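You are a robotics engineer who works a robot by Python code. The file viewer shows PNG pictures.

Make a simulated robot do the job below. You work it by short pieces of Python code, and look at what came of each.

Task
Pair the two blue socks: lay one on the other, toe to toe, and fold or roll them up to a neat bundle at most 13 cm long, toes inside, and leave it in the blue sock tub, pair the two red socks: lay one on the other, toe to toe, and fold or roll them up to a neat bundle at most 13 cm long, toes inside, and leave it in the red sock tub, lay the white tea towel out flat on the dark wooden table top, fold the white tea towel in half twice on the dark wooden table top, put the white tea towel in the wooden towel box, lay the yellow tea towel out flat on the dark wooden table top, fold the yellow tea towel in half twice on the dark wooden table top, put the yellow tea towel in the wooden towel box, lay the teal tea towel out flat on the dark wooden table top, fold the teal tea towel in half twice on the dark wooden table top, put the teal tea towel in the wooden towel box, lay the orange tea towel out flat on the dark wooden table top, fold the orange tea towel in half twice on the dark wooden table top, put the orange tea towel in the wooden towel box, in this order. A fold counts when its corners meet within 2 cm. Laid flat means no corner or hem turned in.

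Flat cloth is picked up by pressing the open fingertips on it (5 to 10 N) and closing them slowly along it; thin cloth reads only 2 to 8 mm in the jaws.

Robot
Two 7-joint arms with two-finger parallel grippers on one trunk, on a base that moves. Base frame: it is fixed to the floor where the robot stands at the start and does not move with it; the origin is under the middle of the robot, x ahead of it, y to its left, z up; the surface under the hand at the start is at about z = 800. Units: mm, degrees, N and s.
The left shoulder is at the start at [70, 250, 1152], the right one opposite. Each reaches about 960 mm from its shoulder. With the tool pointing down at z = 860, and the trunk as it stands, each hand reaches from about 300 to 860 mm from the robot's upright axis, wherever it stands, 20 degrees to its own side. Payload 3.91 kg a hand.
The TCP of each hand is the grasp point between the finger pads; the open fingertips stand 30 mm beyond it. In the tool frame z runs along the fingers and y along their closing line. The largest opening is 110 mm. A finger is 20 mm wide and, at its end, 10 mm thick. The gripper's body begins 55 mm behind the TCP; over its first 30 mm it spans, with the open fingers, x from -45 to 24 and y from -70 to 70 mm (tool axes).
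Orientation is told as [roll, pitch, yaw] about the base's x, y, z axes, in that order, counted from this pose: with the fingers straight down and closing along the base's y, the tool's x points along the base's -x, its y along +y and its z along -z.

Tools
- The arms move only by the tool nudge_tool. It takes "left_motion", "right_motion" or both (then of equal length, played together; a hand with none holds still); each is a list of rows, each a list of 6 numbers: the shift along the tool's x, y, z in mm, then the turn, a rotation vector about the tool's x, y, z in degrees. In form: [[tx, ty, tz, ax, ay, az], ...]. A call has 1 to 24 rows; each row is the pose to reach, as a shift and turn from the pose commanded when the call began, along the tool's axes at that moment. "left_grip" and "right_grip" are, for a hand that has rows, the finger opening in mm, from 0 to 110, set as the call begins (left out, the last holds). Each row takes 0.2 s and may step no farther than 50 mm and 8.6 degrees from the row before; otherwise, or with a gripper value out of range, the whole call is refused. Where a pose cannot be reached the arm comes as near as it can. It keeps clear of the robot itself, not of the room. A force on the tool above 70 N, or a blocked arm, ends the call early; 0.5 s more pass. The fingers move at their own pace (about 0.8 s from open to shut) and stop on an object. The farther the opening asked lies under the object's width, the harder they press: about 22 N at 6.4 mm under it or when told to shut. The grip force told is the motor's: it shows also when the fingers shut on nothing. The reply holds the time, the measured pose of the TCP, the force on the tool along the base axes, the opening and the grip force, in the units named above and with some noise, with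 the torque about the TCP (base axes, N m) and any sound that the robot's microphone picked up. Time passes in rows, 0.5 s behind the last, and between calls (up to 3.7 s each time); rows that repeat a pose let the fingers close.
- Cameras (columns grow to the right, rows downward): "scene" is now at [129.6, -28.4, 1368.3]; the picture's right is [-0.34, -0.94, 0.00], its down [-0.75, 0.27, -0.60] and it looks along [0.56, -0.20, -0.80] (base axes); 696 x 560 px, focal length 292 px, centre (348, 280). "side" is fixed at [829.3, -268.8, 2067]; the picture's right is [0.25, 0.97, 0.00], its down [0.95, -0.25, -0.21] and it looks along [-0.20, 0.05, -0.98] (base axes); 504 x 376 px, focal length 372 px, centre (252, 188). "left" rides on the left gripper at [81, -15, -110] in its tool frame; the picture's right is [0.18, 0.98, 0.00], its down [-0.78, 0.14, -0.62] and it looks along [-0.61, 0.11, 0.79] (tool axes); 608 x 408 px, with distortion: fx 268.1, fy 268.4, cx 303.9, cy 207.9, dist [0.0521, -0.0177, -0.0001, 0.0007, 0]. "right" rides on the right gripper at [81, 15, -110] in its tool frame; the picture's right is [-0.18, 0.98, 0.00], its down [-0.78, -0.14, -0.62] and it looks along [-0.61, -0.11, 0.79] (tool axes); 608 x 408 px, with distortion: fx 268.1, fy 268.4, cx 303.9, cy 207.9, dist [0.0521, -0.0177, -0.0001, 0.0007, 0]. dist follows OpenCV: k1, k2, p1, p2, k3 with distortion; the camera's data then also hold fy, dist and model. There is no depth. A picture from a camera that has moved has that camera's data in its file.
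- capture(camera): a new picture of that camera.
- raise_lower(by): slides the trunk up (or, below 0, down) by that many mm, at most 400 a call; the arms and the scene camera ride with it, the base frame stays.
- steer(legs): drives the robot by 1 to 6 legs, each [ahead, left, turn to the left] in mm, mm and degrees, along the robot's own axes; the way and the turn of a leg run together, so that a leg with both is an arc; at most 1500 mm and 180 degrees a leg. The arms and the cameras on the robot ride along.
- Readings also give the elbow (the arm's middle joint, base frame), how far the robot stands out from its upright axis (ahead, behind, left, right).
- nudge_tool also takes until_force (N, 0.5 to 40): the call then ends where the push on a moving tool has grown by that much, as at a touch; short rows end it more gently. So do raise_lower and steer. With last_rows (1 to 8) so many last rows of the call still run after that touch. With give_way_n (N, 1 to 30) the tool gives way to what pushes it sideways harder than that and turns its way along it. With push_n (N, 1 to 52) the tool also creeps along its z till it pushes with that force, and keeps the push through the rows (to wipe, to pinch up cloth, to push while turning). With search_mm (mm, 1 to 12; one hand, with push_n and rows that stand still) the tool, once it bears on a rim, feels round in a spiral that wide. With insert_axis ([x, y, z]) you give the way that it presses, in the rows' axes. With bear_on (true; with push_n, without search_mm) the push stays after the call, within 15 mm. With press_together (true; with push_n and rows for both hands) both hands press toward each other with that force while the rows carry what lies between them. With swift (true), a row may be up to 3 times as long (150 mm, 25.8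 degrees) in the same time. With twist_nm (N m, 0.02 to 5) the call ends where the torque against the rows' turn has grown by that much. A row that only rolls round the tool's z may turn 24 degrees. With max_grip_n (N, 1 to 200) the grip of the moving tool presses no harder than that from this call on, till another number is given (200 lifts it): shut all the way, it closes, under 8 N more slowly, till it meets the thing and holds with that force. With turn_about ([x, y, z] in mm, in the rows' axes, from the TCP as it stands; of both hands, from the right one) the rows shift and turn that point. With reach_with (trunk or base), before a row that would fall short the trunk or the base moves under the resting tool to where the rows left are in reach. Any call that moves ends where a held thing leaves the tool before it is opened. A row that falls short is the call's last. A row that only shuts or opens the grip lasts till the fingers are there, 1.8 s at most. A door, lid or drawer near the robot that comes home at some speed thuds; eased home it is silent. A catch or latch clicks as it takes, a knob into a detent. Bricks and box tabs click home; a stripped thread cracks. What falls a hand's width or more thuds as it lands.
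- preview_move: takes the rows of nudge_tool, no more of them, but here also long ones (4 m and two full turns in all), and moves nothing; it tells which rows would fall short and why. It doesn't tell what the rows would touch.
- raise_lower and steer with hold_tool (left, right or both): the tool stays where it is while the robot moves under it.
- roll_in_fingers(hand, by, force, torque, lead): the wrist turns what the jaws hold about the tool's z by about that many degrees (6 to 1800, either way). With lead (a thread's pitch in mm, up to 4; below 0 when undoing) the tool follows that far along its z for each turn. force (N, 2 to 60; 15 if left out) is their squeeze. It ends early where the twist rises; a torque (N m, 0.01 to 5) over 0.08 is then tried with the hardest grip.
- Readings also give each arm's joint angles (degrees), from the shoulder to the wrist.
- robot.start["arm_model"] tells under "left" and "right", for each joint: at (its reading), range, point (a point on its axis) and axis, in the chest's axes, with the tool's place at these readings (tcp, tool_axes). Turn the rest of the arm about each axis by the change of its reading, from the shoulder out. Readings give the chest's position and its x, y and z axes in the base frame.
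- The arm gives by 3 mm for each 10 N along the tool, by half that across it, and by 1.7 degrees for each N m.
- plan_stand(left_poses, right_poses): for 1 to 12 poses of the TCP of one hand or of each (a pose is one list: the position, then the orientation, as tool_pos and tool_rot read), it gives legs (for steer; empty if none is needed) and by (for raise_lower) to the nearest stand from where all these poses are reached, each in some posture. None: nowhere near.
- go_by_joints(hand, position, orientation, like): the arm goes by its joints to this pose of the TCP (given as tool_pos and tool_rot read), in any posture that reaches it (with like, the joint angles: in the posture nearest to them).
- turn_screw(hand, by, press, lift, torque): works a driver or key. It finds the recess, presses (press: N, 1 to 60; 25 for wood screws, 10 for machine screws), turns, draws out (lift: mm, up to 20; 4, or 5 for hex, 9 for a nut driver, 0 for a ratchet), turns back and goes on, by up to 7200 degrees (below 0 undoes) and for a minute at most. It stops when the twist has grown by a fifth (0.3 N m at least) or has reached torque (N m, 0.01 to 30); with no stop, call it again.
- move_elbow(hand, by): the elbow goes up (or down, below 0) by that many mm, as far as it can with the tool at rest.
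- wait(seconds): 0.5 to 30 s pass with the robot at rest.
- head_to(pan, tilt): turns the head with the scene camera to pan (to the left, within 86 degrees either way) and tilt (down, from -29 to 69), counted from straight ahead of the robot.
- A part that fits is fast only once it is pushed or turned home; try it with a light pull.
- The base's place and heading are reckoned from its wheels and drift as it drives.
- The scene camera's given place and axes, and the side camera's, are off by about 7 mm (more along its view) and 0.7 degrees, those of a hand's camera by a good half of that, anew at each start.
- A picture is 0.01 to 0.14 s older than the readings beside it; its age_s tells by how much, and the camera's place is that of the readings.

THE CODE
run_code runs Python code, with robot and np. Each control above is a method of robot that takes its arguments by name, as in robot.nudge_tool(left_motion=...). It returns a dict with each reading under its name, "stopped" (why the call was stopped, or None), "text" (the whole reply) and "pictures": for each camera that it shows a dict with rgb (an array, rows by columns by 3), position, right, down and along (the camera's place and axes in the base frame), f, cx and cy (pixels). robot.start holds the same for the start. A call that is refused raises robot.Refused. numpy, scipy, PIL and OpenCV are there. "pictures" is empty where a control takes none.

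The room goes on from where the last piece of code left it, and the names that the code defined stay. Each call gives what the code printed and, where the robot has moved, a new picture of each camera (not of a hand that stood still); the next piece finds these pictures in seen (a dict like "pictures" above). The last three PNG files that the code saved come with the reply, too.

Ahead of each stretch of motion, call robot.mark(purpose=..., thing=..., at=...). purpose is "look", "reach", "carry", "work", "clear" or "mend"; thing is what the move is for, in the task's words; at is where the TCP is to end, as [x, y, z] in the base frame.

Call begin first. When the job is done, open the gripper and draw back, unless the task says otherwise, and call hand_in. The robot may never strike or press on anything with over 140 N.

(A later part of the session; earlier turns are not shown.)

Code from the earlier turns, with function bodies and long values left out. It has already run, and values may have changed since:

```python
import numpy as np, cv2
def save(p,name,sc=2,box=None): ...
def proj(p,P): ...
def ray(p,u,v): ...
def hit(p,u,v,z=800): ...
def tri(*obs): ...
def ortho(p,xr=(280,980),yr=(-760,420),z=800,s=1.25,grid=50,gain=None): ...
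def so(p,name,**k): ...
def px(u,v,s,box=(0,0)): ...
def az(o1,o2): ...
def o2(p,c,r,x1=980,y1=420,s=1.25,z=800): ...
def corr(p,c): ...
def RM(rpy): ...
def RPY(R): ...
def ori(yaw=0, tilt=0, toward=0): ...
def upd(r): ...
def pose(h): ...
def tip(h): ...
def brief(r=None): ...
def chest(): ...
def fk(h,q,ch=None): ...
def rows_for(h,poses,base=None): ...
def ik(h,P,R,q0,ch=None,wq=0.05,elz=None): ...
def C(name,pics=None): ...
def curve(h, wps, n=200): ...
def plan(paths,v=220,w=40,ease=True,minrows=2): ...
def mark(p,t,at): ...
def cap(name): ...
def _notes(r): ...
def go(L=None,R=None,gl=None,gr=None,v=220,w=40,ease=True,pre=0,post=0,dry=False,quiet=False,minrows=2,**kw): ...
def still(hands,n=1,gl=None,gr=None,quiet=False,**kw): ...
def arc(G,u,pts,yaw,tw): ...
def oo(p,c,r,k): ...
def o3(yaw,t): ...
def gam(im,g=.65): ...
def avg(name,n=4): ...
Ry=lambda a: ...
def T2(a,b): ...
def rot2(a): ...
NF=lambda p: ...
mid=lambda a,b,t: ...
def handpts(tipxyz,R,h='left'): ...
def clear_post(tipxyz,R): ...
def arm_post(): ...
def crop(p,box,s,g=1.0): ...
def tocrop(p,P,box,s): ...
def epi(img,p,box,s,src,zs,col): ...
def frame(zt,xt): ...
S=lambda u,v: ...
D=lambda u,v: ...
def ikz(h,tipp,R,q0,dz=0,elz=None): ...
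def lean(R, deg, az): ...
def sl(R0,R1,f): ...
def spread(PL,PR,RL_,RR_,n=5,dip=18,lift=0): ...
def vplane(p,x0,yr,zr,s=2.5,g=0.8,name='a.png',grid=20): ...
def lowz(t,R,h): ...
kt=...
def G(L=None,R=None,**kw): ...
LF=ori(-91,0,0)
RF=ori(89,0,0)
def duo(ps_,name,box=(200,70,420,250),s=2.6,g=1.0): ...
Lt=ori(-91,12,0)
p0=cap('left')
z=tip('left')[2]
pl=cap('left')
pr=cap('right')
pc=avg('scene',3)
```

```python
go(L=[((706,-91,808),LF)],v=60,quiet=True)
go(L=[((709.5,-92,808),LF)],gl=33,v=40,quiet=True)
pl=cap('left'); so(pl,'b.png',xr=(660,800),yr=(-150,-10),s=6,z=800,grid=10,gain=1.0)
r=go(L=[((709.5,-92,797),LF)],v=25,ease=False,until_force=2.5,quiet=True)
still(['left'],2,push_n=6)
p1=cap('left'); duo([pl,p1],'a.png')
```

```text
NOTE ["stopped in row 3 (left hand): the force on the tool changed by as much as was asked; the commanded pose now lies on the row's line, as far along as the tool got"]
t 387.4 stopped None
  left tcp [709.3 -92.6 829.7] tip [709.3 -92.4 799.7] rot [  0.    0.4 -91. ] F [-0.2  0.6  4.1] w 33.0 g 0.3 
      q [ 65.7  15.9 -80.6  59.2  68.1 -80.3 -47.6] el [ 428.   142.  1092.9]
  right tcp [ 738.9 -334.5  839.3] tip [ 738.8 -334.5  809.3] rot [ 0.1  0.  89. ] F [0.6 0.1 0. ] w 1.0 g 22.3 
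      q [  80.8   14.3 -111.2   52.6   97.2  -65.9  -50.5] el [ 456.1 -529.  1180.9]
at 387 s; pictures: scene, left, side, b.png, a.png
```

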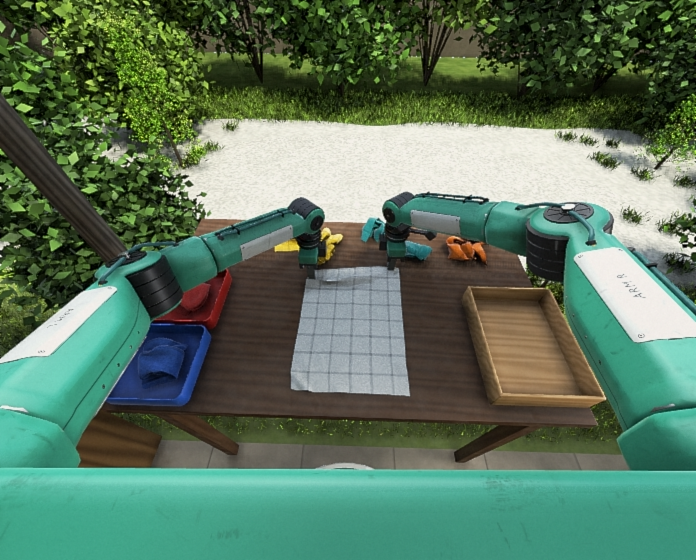

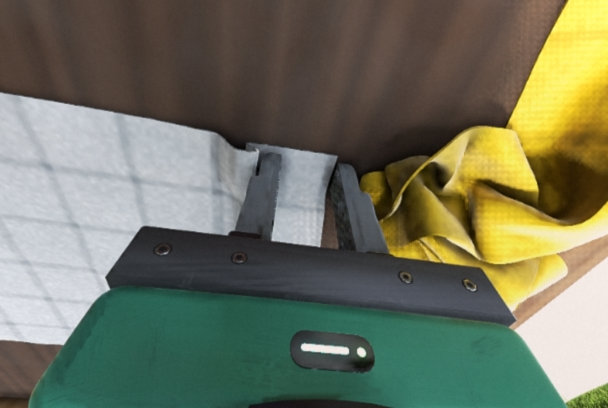

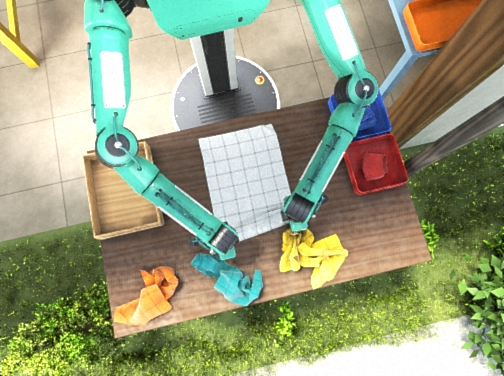

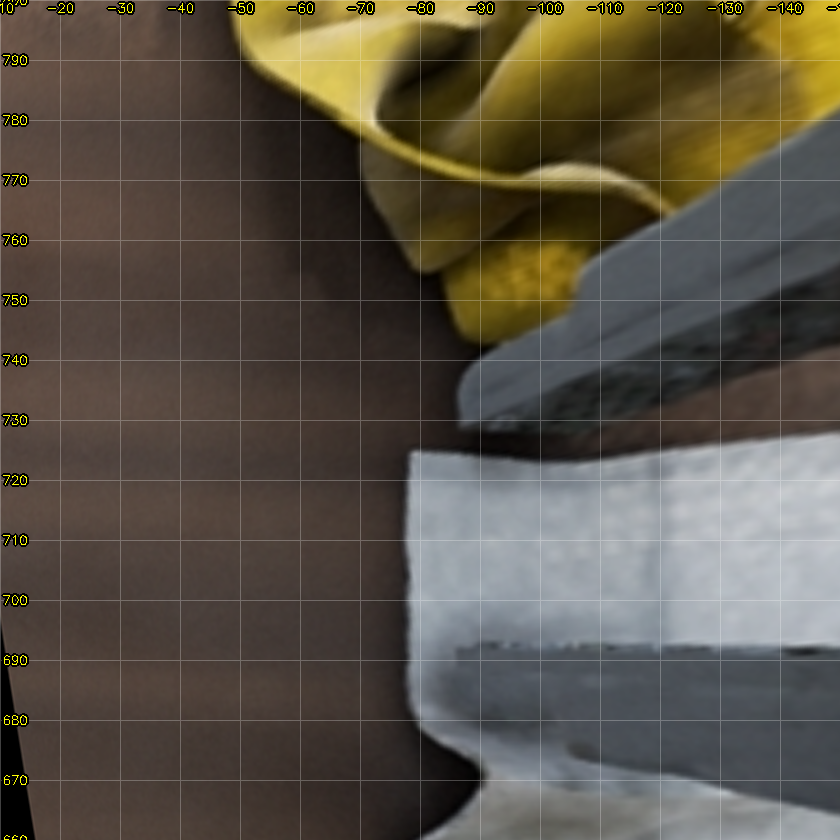

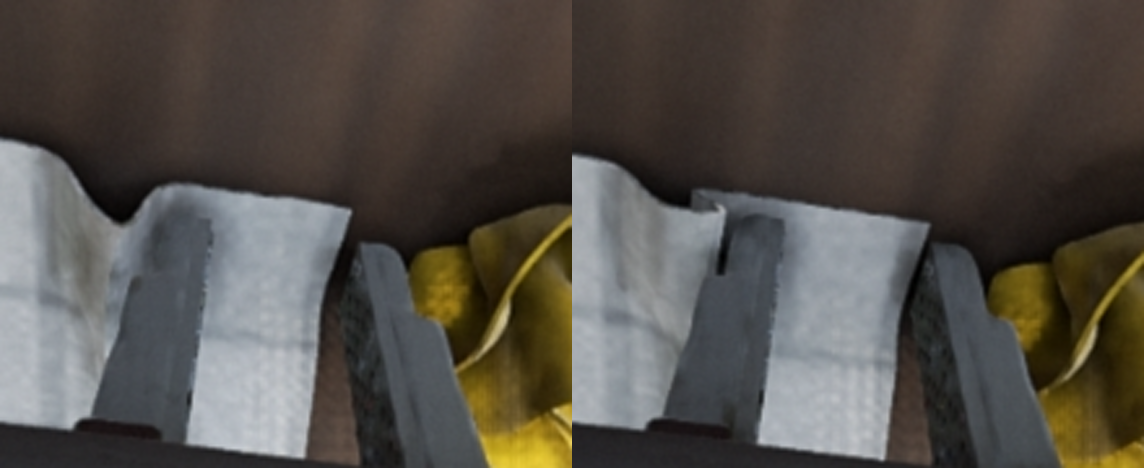

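```python
still(['left'],5,gl=0,push_n=6)
pl=cap('left'); pr=cap('right'); duo([pl,pr],'a.png')
pc=avg('scene',3); so(pc,'b.png',**kt)
```

```text
t 389.8 stopped None
  left tcp [709.6 -92.6 829.5] tip [709.6 -92.4 799.5] rot [ -0.1   0.3 -91.1] F [-0.7 -0.6  6.4] w 2.6 g 22.6 
      q [ 65.7  15.8 -80.5  59.   68.2 -80.4 -48. ] el [ 427.9  141.1 1093.2]
  right tcp [ 738.8 -334.6  839.3] tip [ 738.7 -334.6  809.3] rot [ 0.1  0.  89. ] F [ 0.3  0.  -0.2] w 1.0 g 21.9 
      q [  80.8   14.3 -111.2   52.5   97.2  -65.9  -50.6] el [ 456.1 -529.  1180.9]
at 390 s; pictures: scene, left, side, a.png, b.png
```

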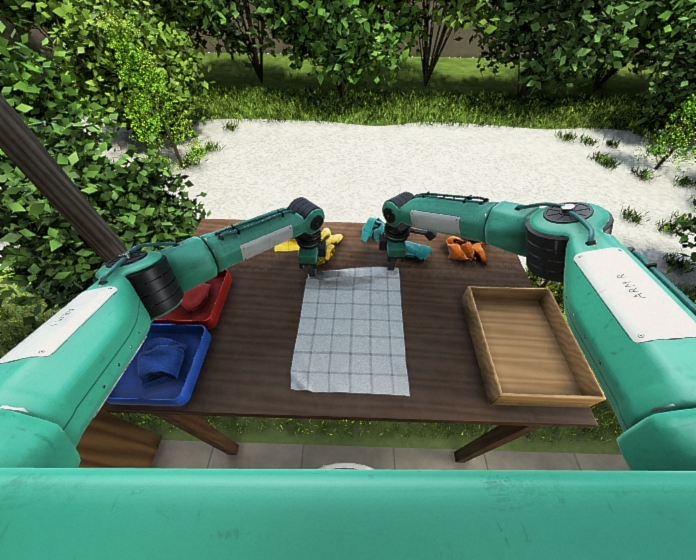

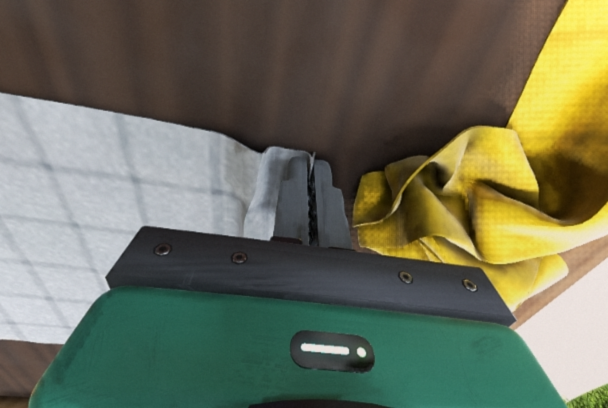

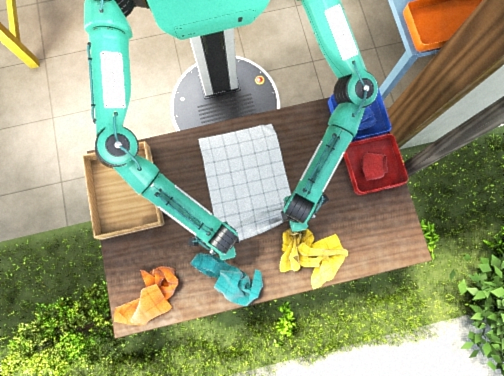

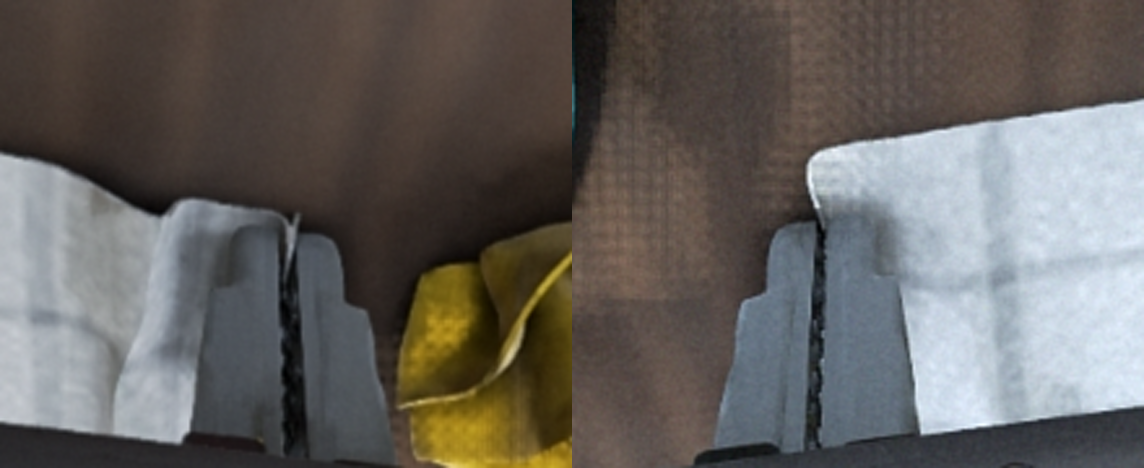

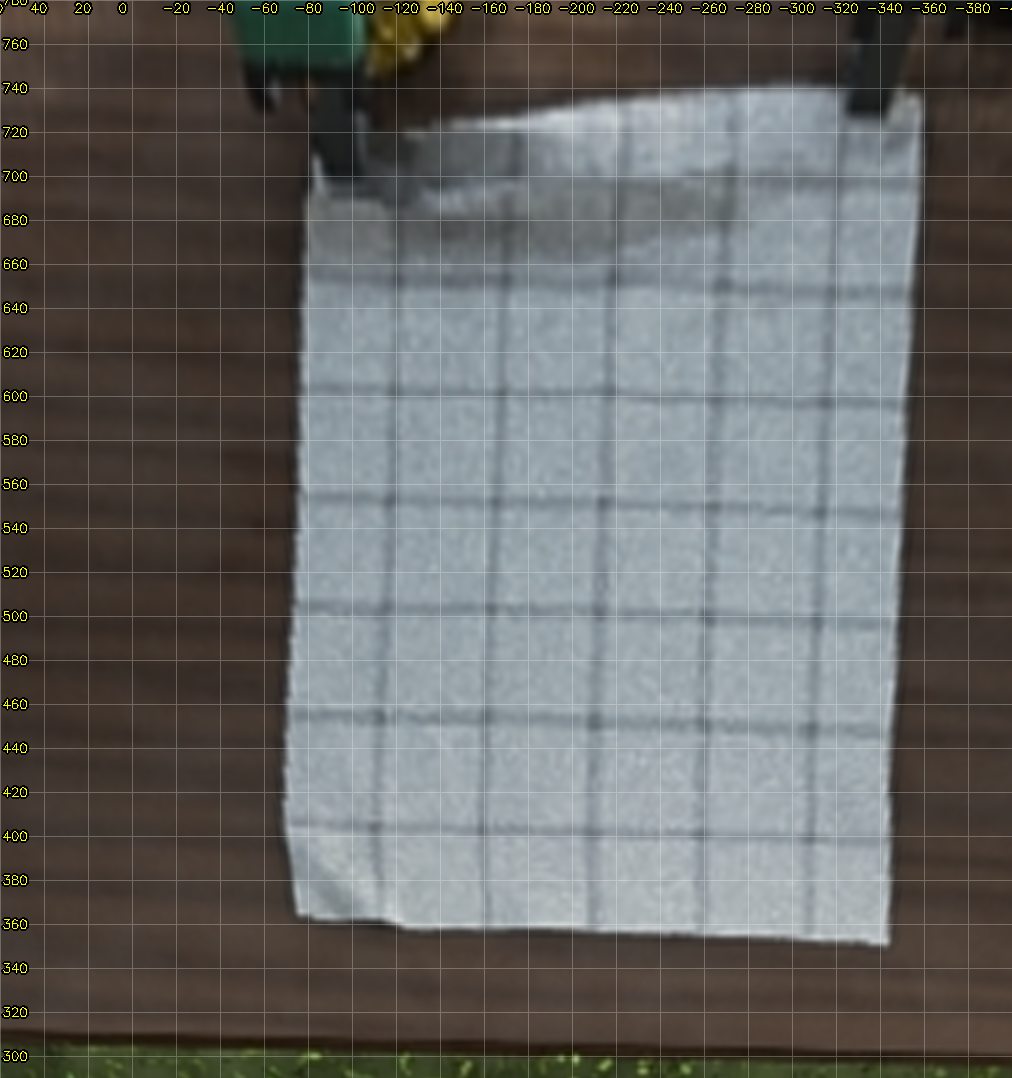

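```python
def arc(p0,p1,R0,R1,h,n=5):
    p0,p1=np.array(p0,float),np.array(p1,float); W=[]
    for s,hh,f in [(0.05,0.3,0.03),(0.22,0.8,0.15),(0.5,1.0,0.42),(0.8,0.62,0.78),(1.0,0.0,1.0)]:
        W.append((p0+(p1-p0)*s+[0,0,h*hh],sl(R0,R1,f)))
    return W
LE,RE=lean(LF,40,0),lean(RF,40,0)
WL=arc(tip('left'),(387,-85,820),LF,LE,125); WR=arc(tip('right'),(378,-327,824),RF,RE,125)
WL[0]=((712,-92,840),WL[0][1]); WL[1]=((655,-90.5,907),WL[1][1])
mark('work','white tea towel',(378,-327,824))
G(L=WL,R=WR,v=170)
pc=avg('scene',3); ps=avg('side',3); pl=cap('left'); pr=cap('right')
k1=dict(xr=(290,620),yr=(-400,-20),s=3,z=803,grid=20)
so(pc,'a.png',**k1); so(ps,'b.png',gain=1.6,**k1); duo([pl,pr],'c.png')
```

```text
t 393.4 stopped None
  left tcp [367.5 -85.4 839.8] tip [386.8 -85.4 816.8] rot [ 40.    0.7 -90.9] F [0.8 0.2 0.1] w 2.6 g 21.8 
      q [  47.9   37.  -105.4  133.2   -1.7  -95.6   11. ] el [ 312.9  277.  1023.9]
  right tcp [ 358.3 -327.   846.9] tip [ 377.5 -327.   823.9] rot [-39.9  -0.6  89.4] F [ 0.3 -0.2  0.8] w 1.0 g 21.3 
      q [  69.6   30.2 -129.   135.9    6.2  -95.    34.6] el [ 397.1 -636.  1115. ]
at 393 s; pictures: scene, right, left, side, a.png, b.png, c.png
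```

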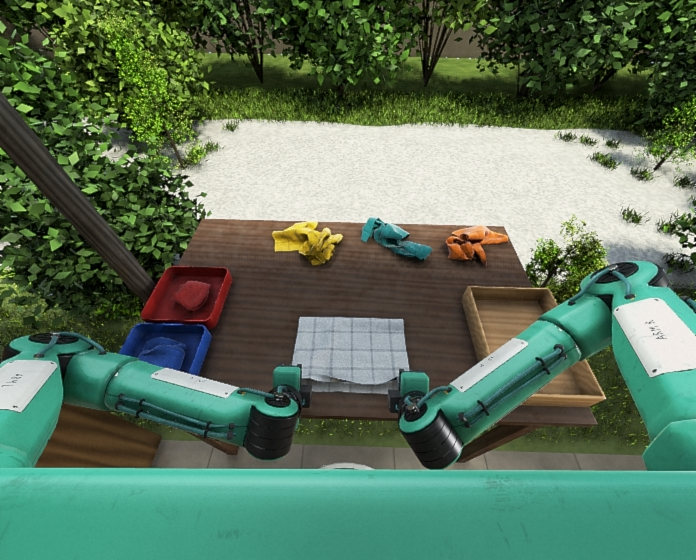

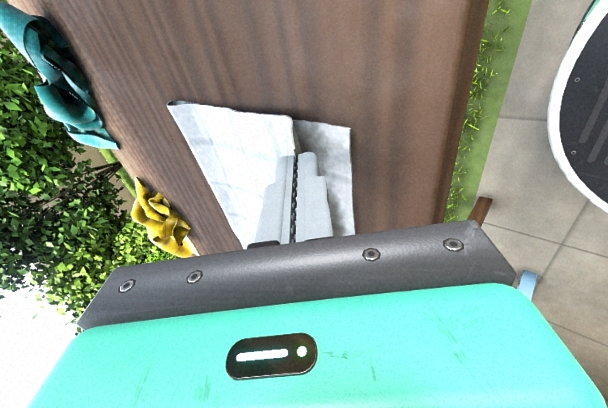

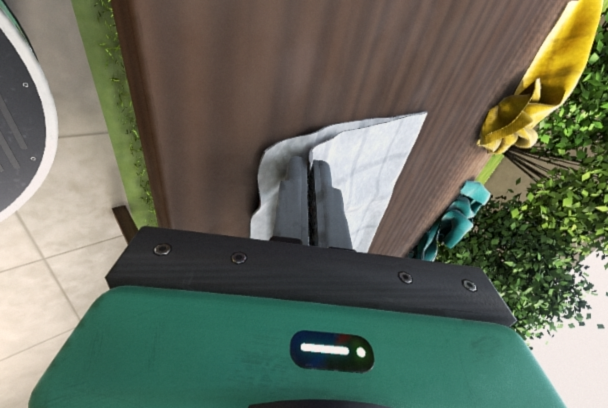

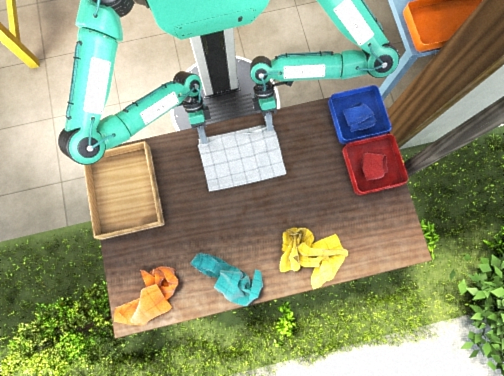

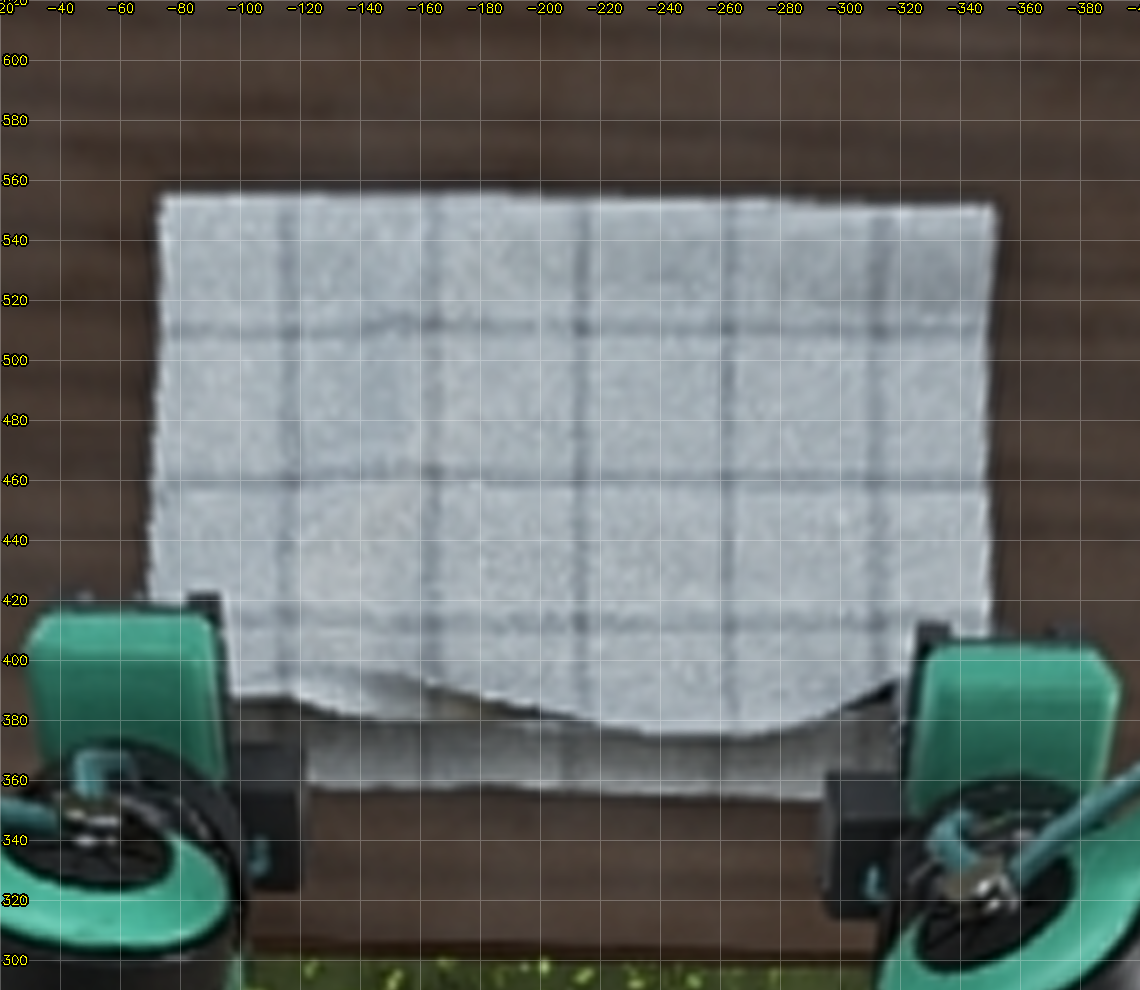

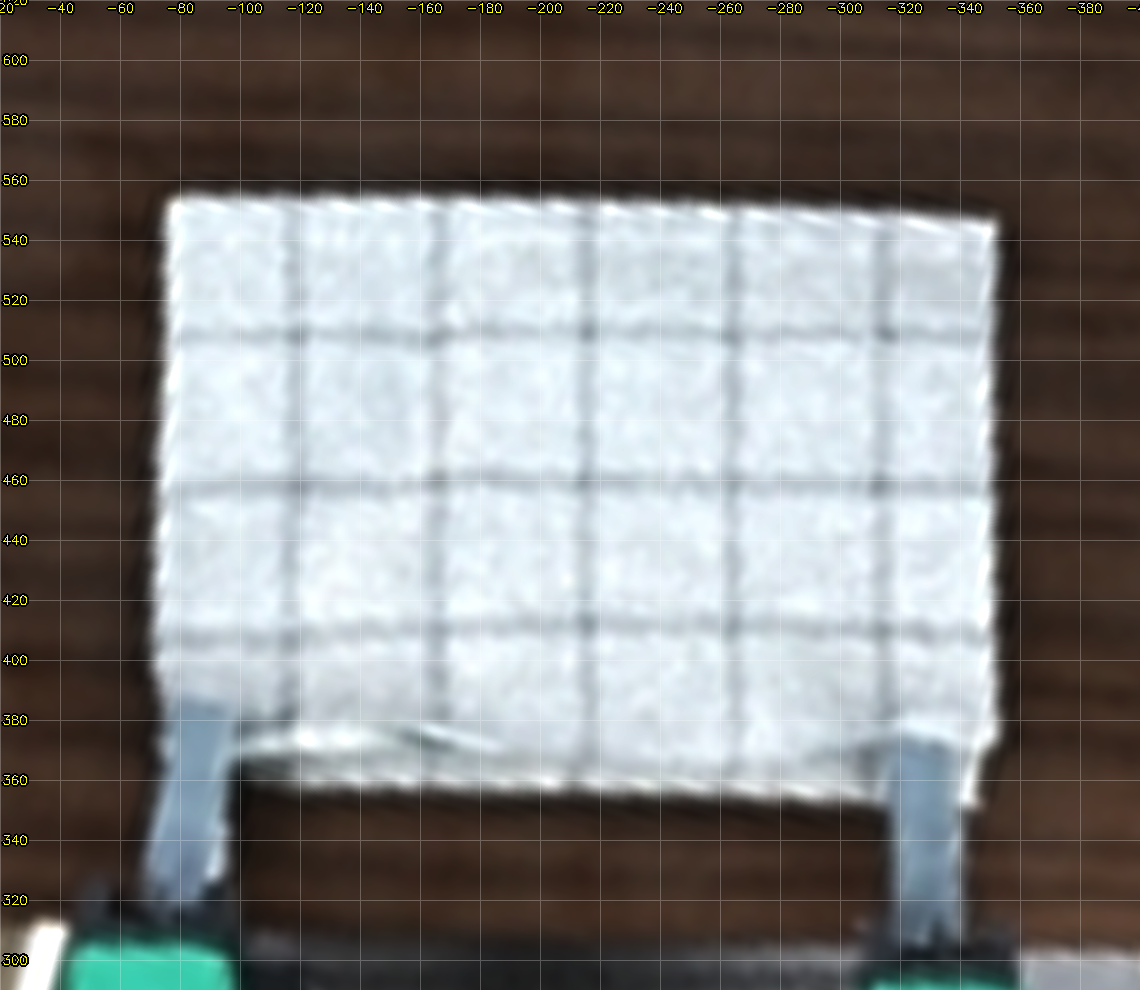

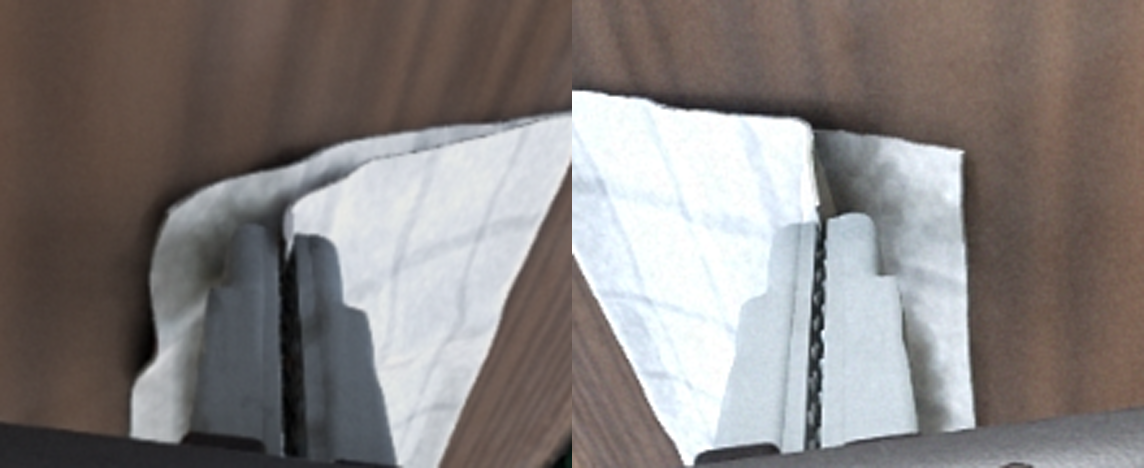

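```python
go(L=[((386,-84,817),LE)],R=[((372.5,-324,822),RE)],v=40,quiet=True)
mark('clear','white tea towel',(360,-85,860))
still(['left','right'],1,gl=22,gr=22,quiet=True)
WL=[((356,-82,840),LE),((362,-70,868),lean(LF,30,0))]; WR=[((342,-326,845),RE),((352,-335,872),lean(RF,30,0))]
G(L=WL,R=WR,v=110)
pc=avg('scene',3); ps=avg('side',3); pl=cap('left'); pr=cap('right')
so(pc,'a.png',**k1); so(ps,'b.png',gain=1.6,**k1); duo([pl,pr],'c.png',box=(190,30,430,250),s=2.4)
```

```text
t 401.1 stopped None
  left tcp [347. -69. 894.] tip [362.1 -69.1 868.1] rot [ 30.2   0.3 -90.9] F [ 0.2  0.2 -0.1] w 22.6 g 0.1 
      q [ 50.5  40.5 -97.4 142.5  15.4 -99.7   7.6] el [ 314.   295.9 1045.8]
  right tcp [ 337.9 -334.1  897.4] tip [ 352.9 -334.2  871.4] rot [-30.   -0.4  89.1] F [-0.1 -0.1  0.1] w 22.1 g 0.0 
      q [  74.3   34.2 -121.9  144.1   22.3  -93.7   30.7] el [ 395.1 -660.1 1148. ]
at 401 s; pictures: scene, right, left, side, a.png, b.png, c.png
```

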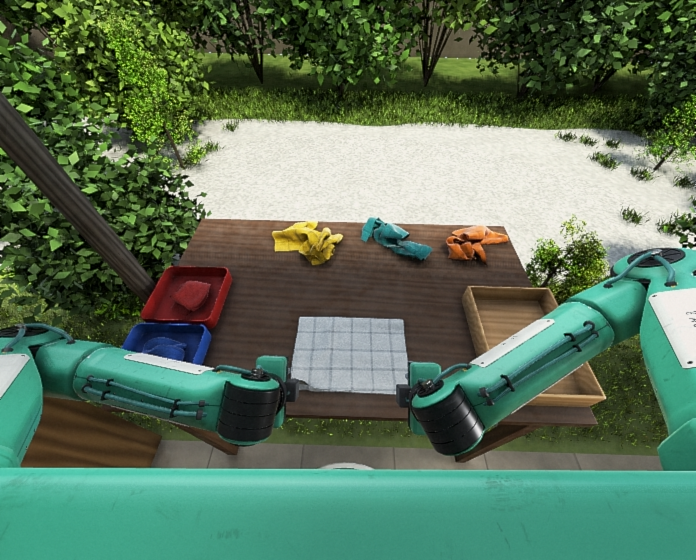

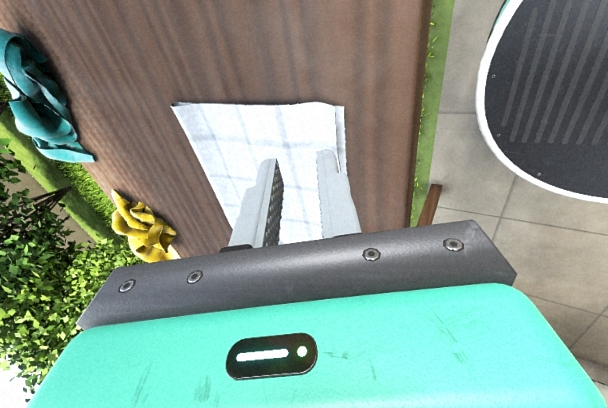

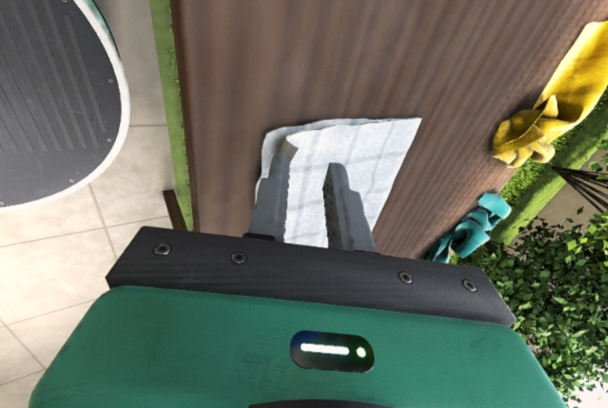

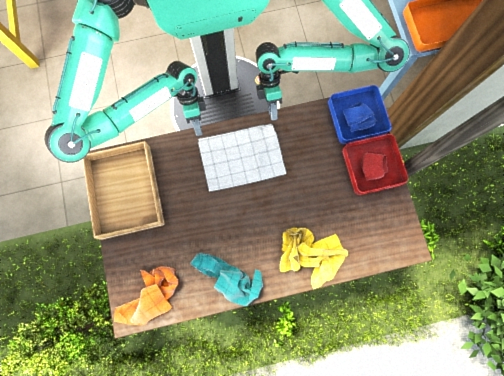

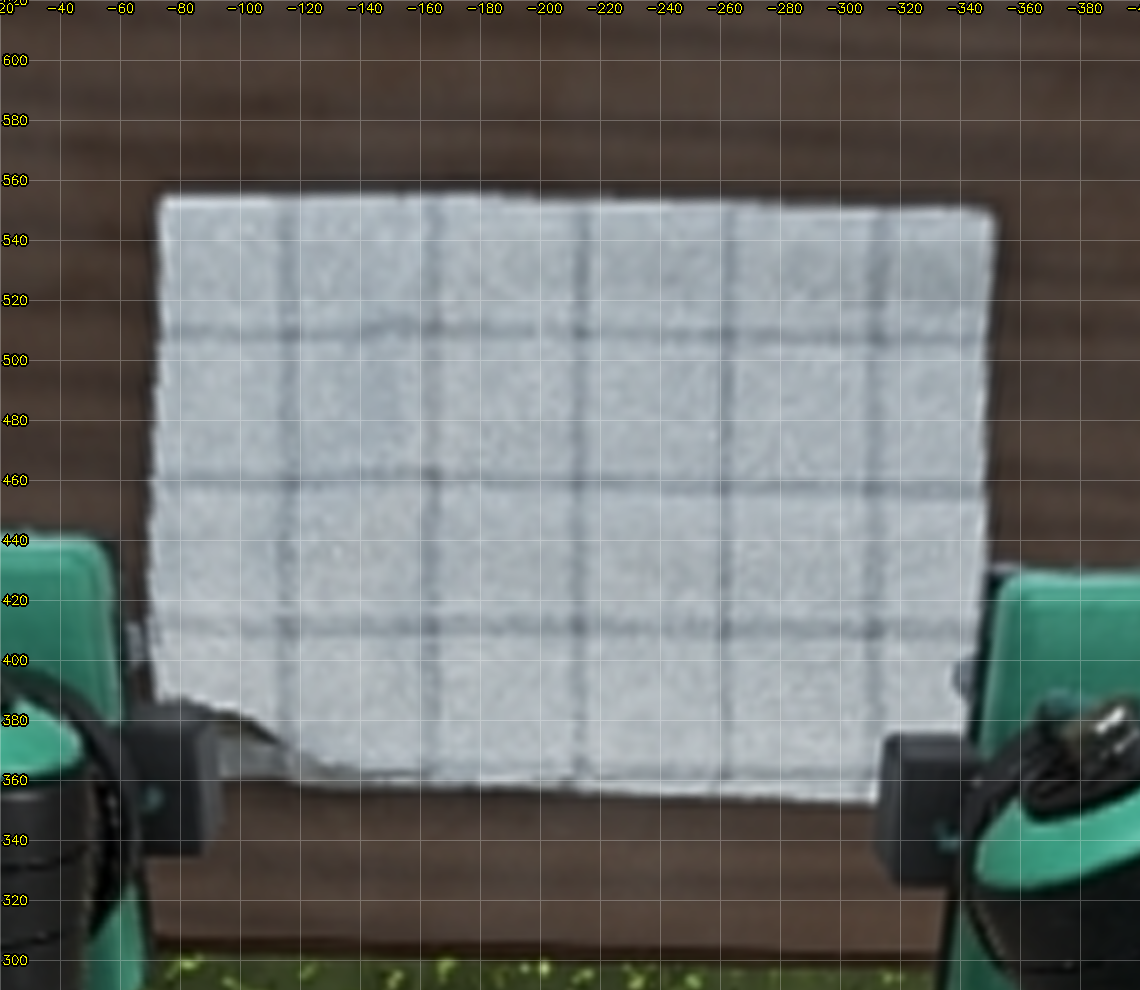

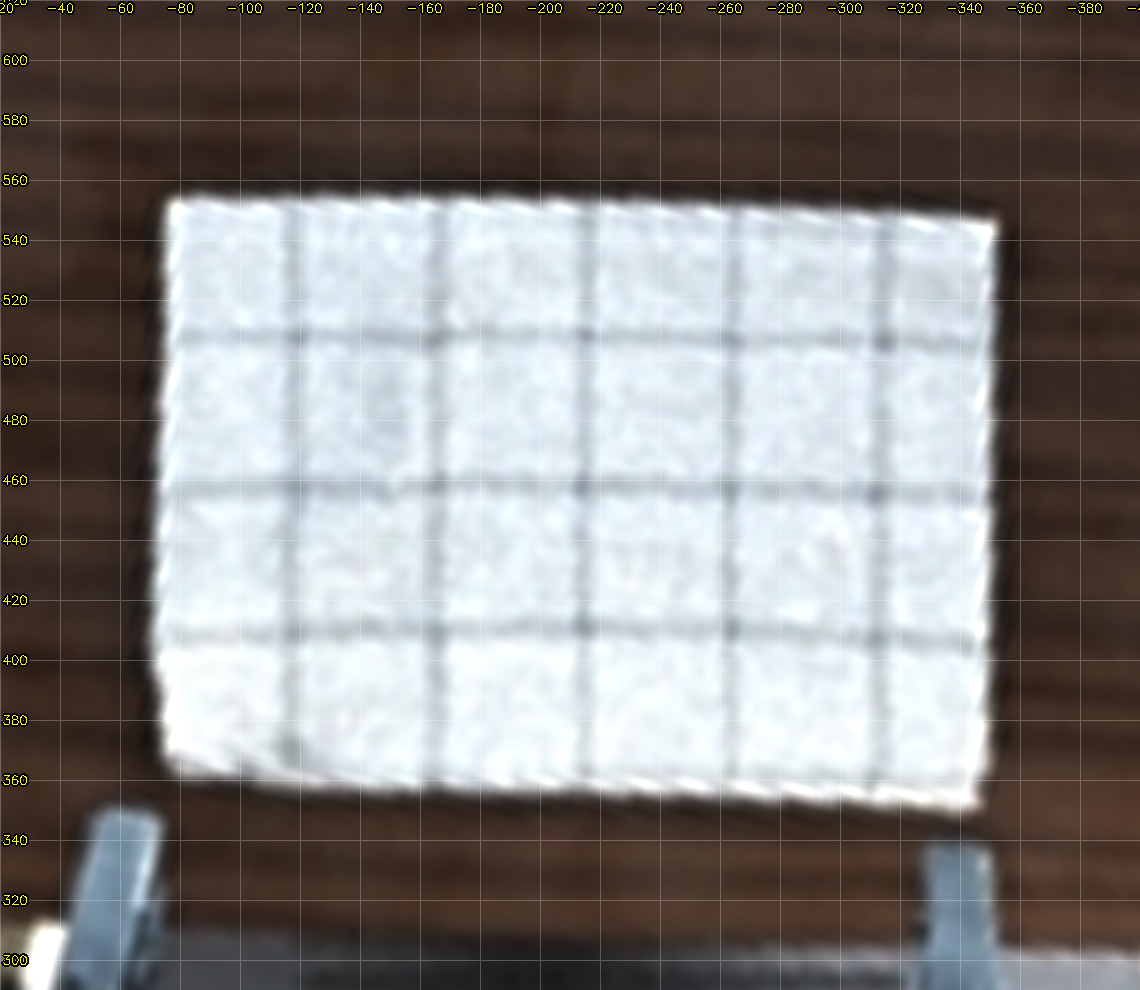

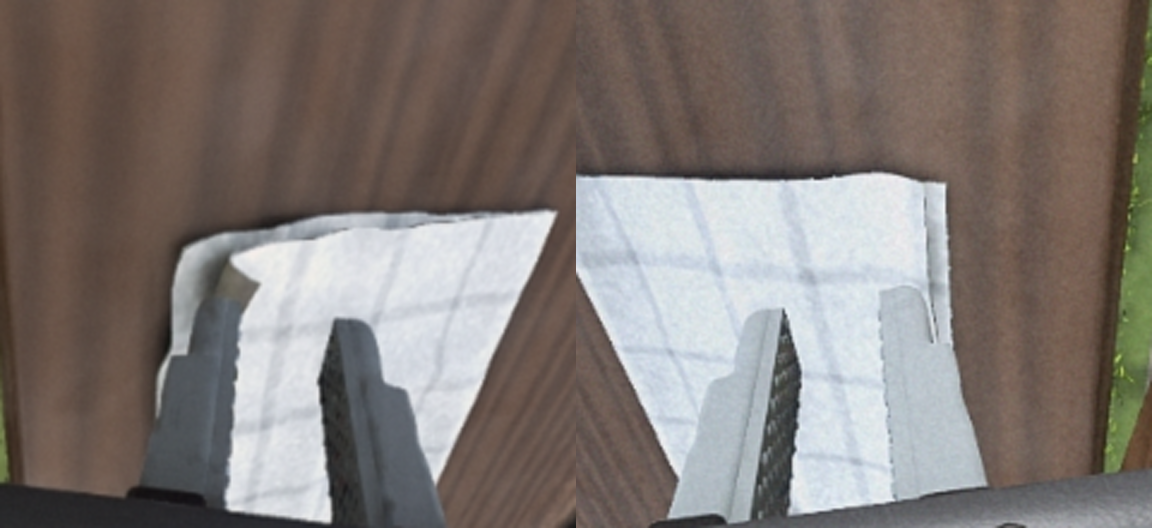

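```python
mark('mend','white tea towel',(362,-88,806))
WL=[((405,-82,852),lean(LF,18,0)),((418,-87,818),LF),((408,-88,807),LF)]
WR=[((420,-338,872),lean(RF,18,0)),((480,-338,868),ori(115,4,0)),((505,-338,862),ori(135,0,0))]
G(L=WL,R=WR,v=140,w=50)
G(L=[((385,-88,806),LF),((358,-88,806),LF),((352,-92,830),LF)],R=[((520,-338,856),ori(152,0,0)),((528,-338,850),ori(167,0,0)),((532,-338,842),ori(179,0,0))],v=70,gr=40)
pc=avg('scene',3); ps=avg('side',3); pl=cap('left'); pr=cap('right')
so(pc,'a.png',**k1); so(pl,'b.png',xr=(320,460),yr=(-150,-10),s=6,z=801,grid=10,gain=1.4); so(pr,'c.png',xr=(460,600),yr=(-400,-260),s=6,z=806,grid=10,gain=1.4)
```

```text
t 403.6 stopped None
  left tcp [408.3 -87.9 836.7] tip [408.2 -87.9 806.7] rot [ -0.1   0.  -91. ] F [0.2 0.1 0.4] w 22.6 g 0.1 
      q [ 54.   36.9 -87.3 119.2  55.6 -87.4  -8.6] el [ 340.1  276.1 1057.1]
  right tcp [ 504.1 -338.7  893.2] tip [ 504.2 -338.4  863.2] rot [ -0.5  -0.2 135.1] F [ 0.1  0.  -0.3] w 22.1 g 0.1 
      q [  90.6   34.8 -117.1  110.5   80.2  -64.3  -57.3] el [ 408.9 -662.  1245. ]
t 405.5 stopped None
  left tcp [351.7 -92.4 859.6] tip [351.6 -92.4 829.6] rot [ -0.1   0.  -91.1] F [0.3 0.1 0.2] w 21.6 g 0.2 
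      q [ 52.5  37.3 -88.  128.7  53.6 -92.1  -0.9] el [ 333.  278. 1049.]
  right tcp [ 531.8 -338.8  872.5] tip [ 531.7 -338.9  842.5] rot [  0.2  -0.2 178.8] F [ 0.5 -0.2 -0.7] w 40.0 g 0.1 
      q [  90.7   31.6 -119.8  103.9   82.9  -61.6 -104.8] el [ 420.  -644.1 1244.1]
at 405 s; pictures: scene, right, left, side, a.png, b.png, c.png
```

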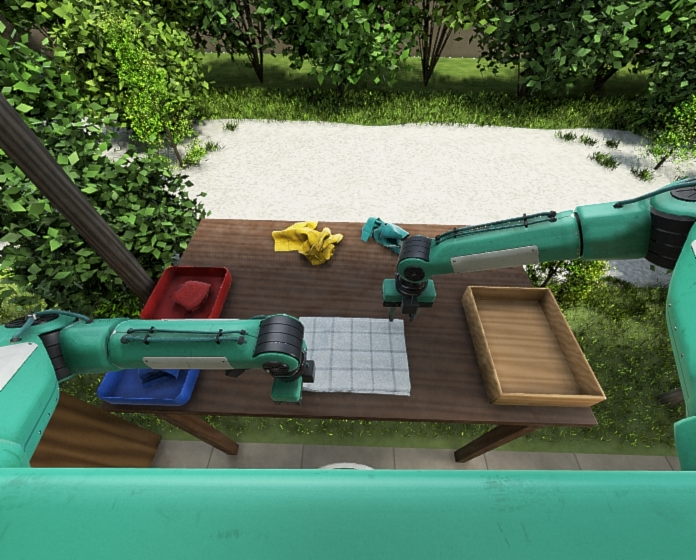

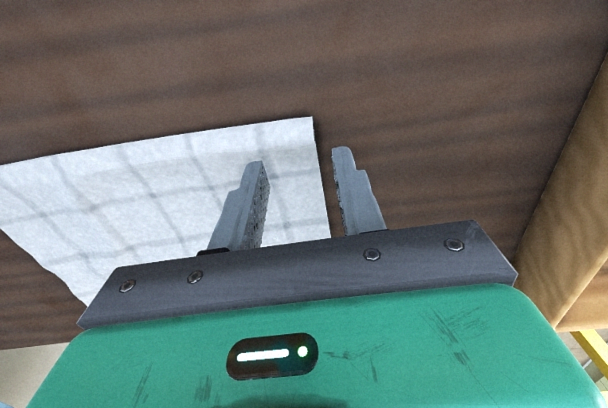

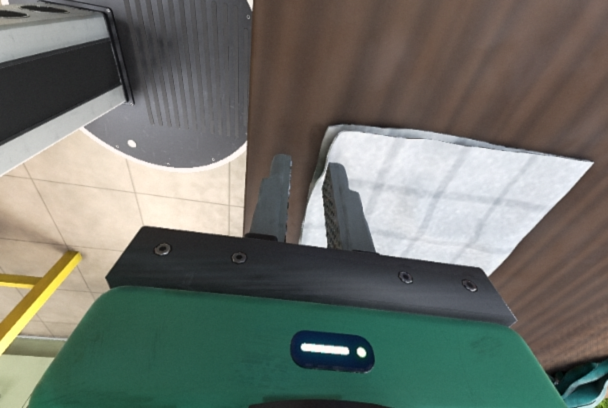

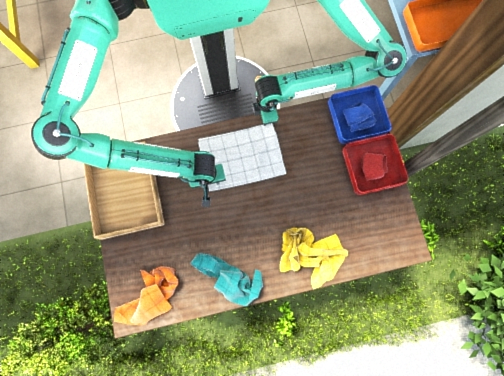

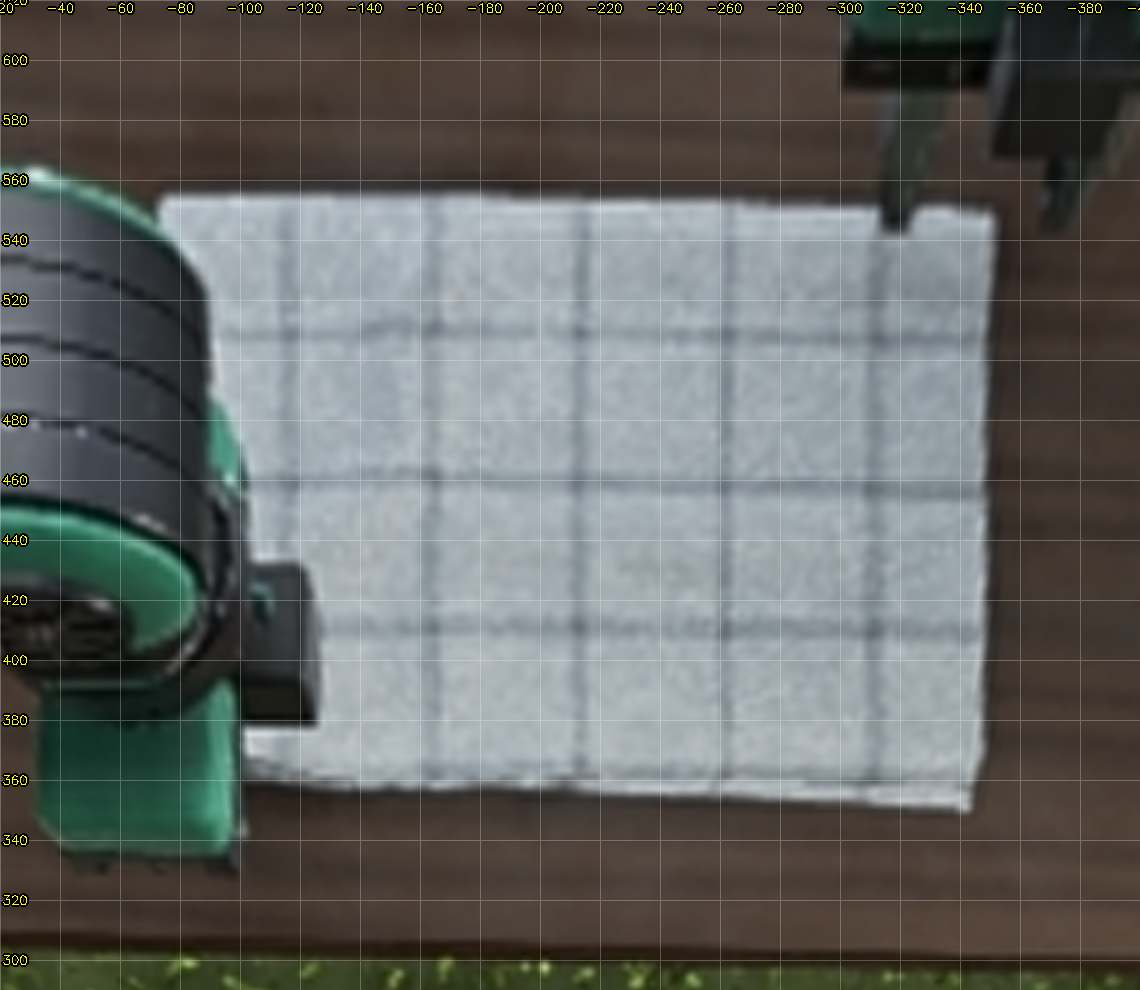

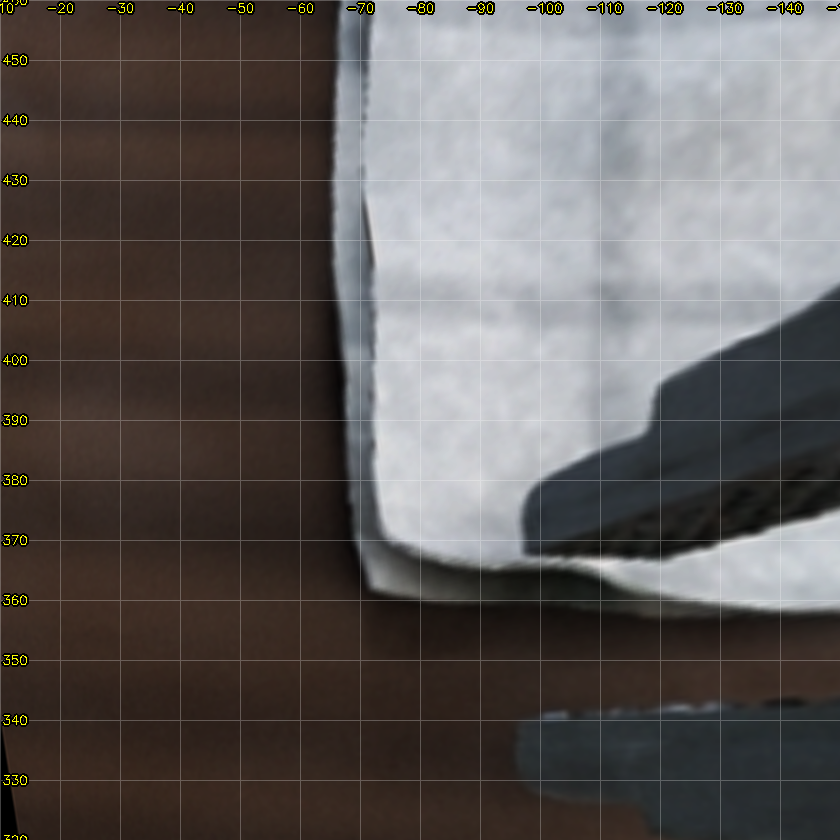

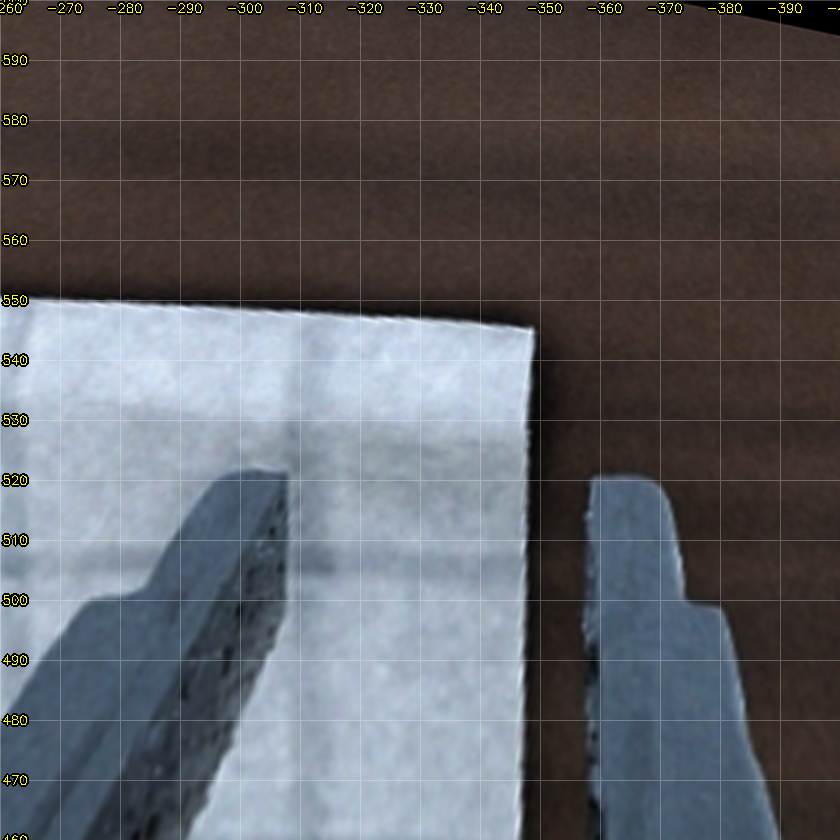

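```python
L2=ori(-1,2.7,90); R2=ori(179,2.7,90)
mark('reach','white tea towel',(372,-330,803))
WL=[((362,-200,850),ori(-45,1,90)),((372,-329,826),L2)]; WR=[((530,-334,836),R2),((529,-332,828),R2)]
G(L=WL,R=WR,v=200,w=55,gl=38,gr=37)
pl=avg('left',2); pr=avg('right',2)
so(pl,'b.png',xr=(320,460),yr=(-400,-260),s=6,z=801,grid=10,gain=1.4); so(pr,'c.png',xr=(460,600),yr=(-400,-260),s=6,z=806,grid=10,gain=1.4)
```

```text
t 408.9 stopped None
  left tcp [ 372.8 -330.3  855.7] tip [ 372.9 -328.9  825.7] rot [ 2.6 -0.1 -0.9] F [0.1 0.3 0.3] w 37.4 g 0.0 
      q [  49.3   -0.5  -84.1   99.1   49.9 -103.2   92.6] el [374.9  27.9 990.9]
  right tcp [ 528.9 -332.4  858. ] tip [ 528.9 -331.   828. ] rot [ -2.6   0.  179.3] F [ 0.3 -0.2 -0.3] w 36.9 g 0.1 
      q [  88.6   31.9 -119.5  103.6   81.5  -58.5 -105.2] el [ 418.9 -645.1 1232.1]
at 409 s; pictures: scene, right, left, side, b.png, c.png
```

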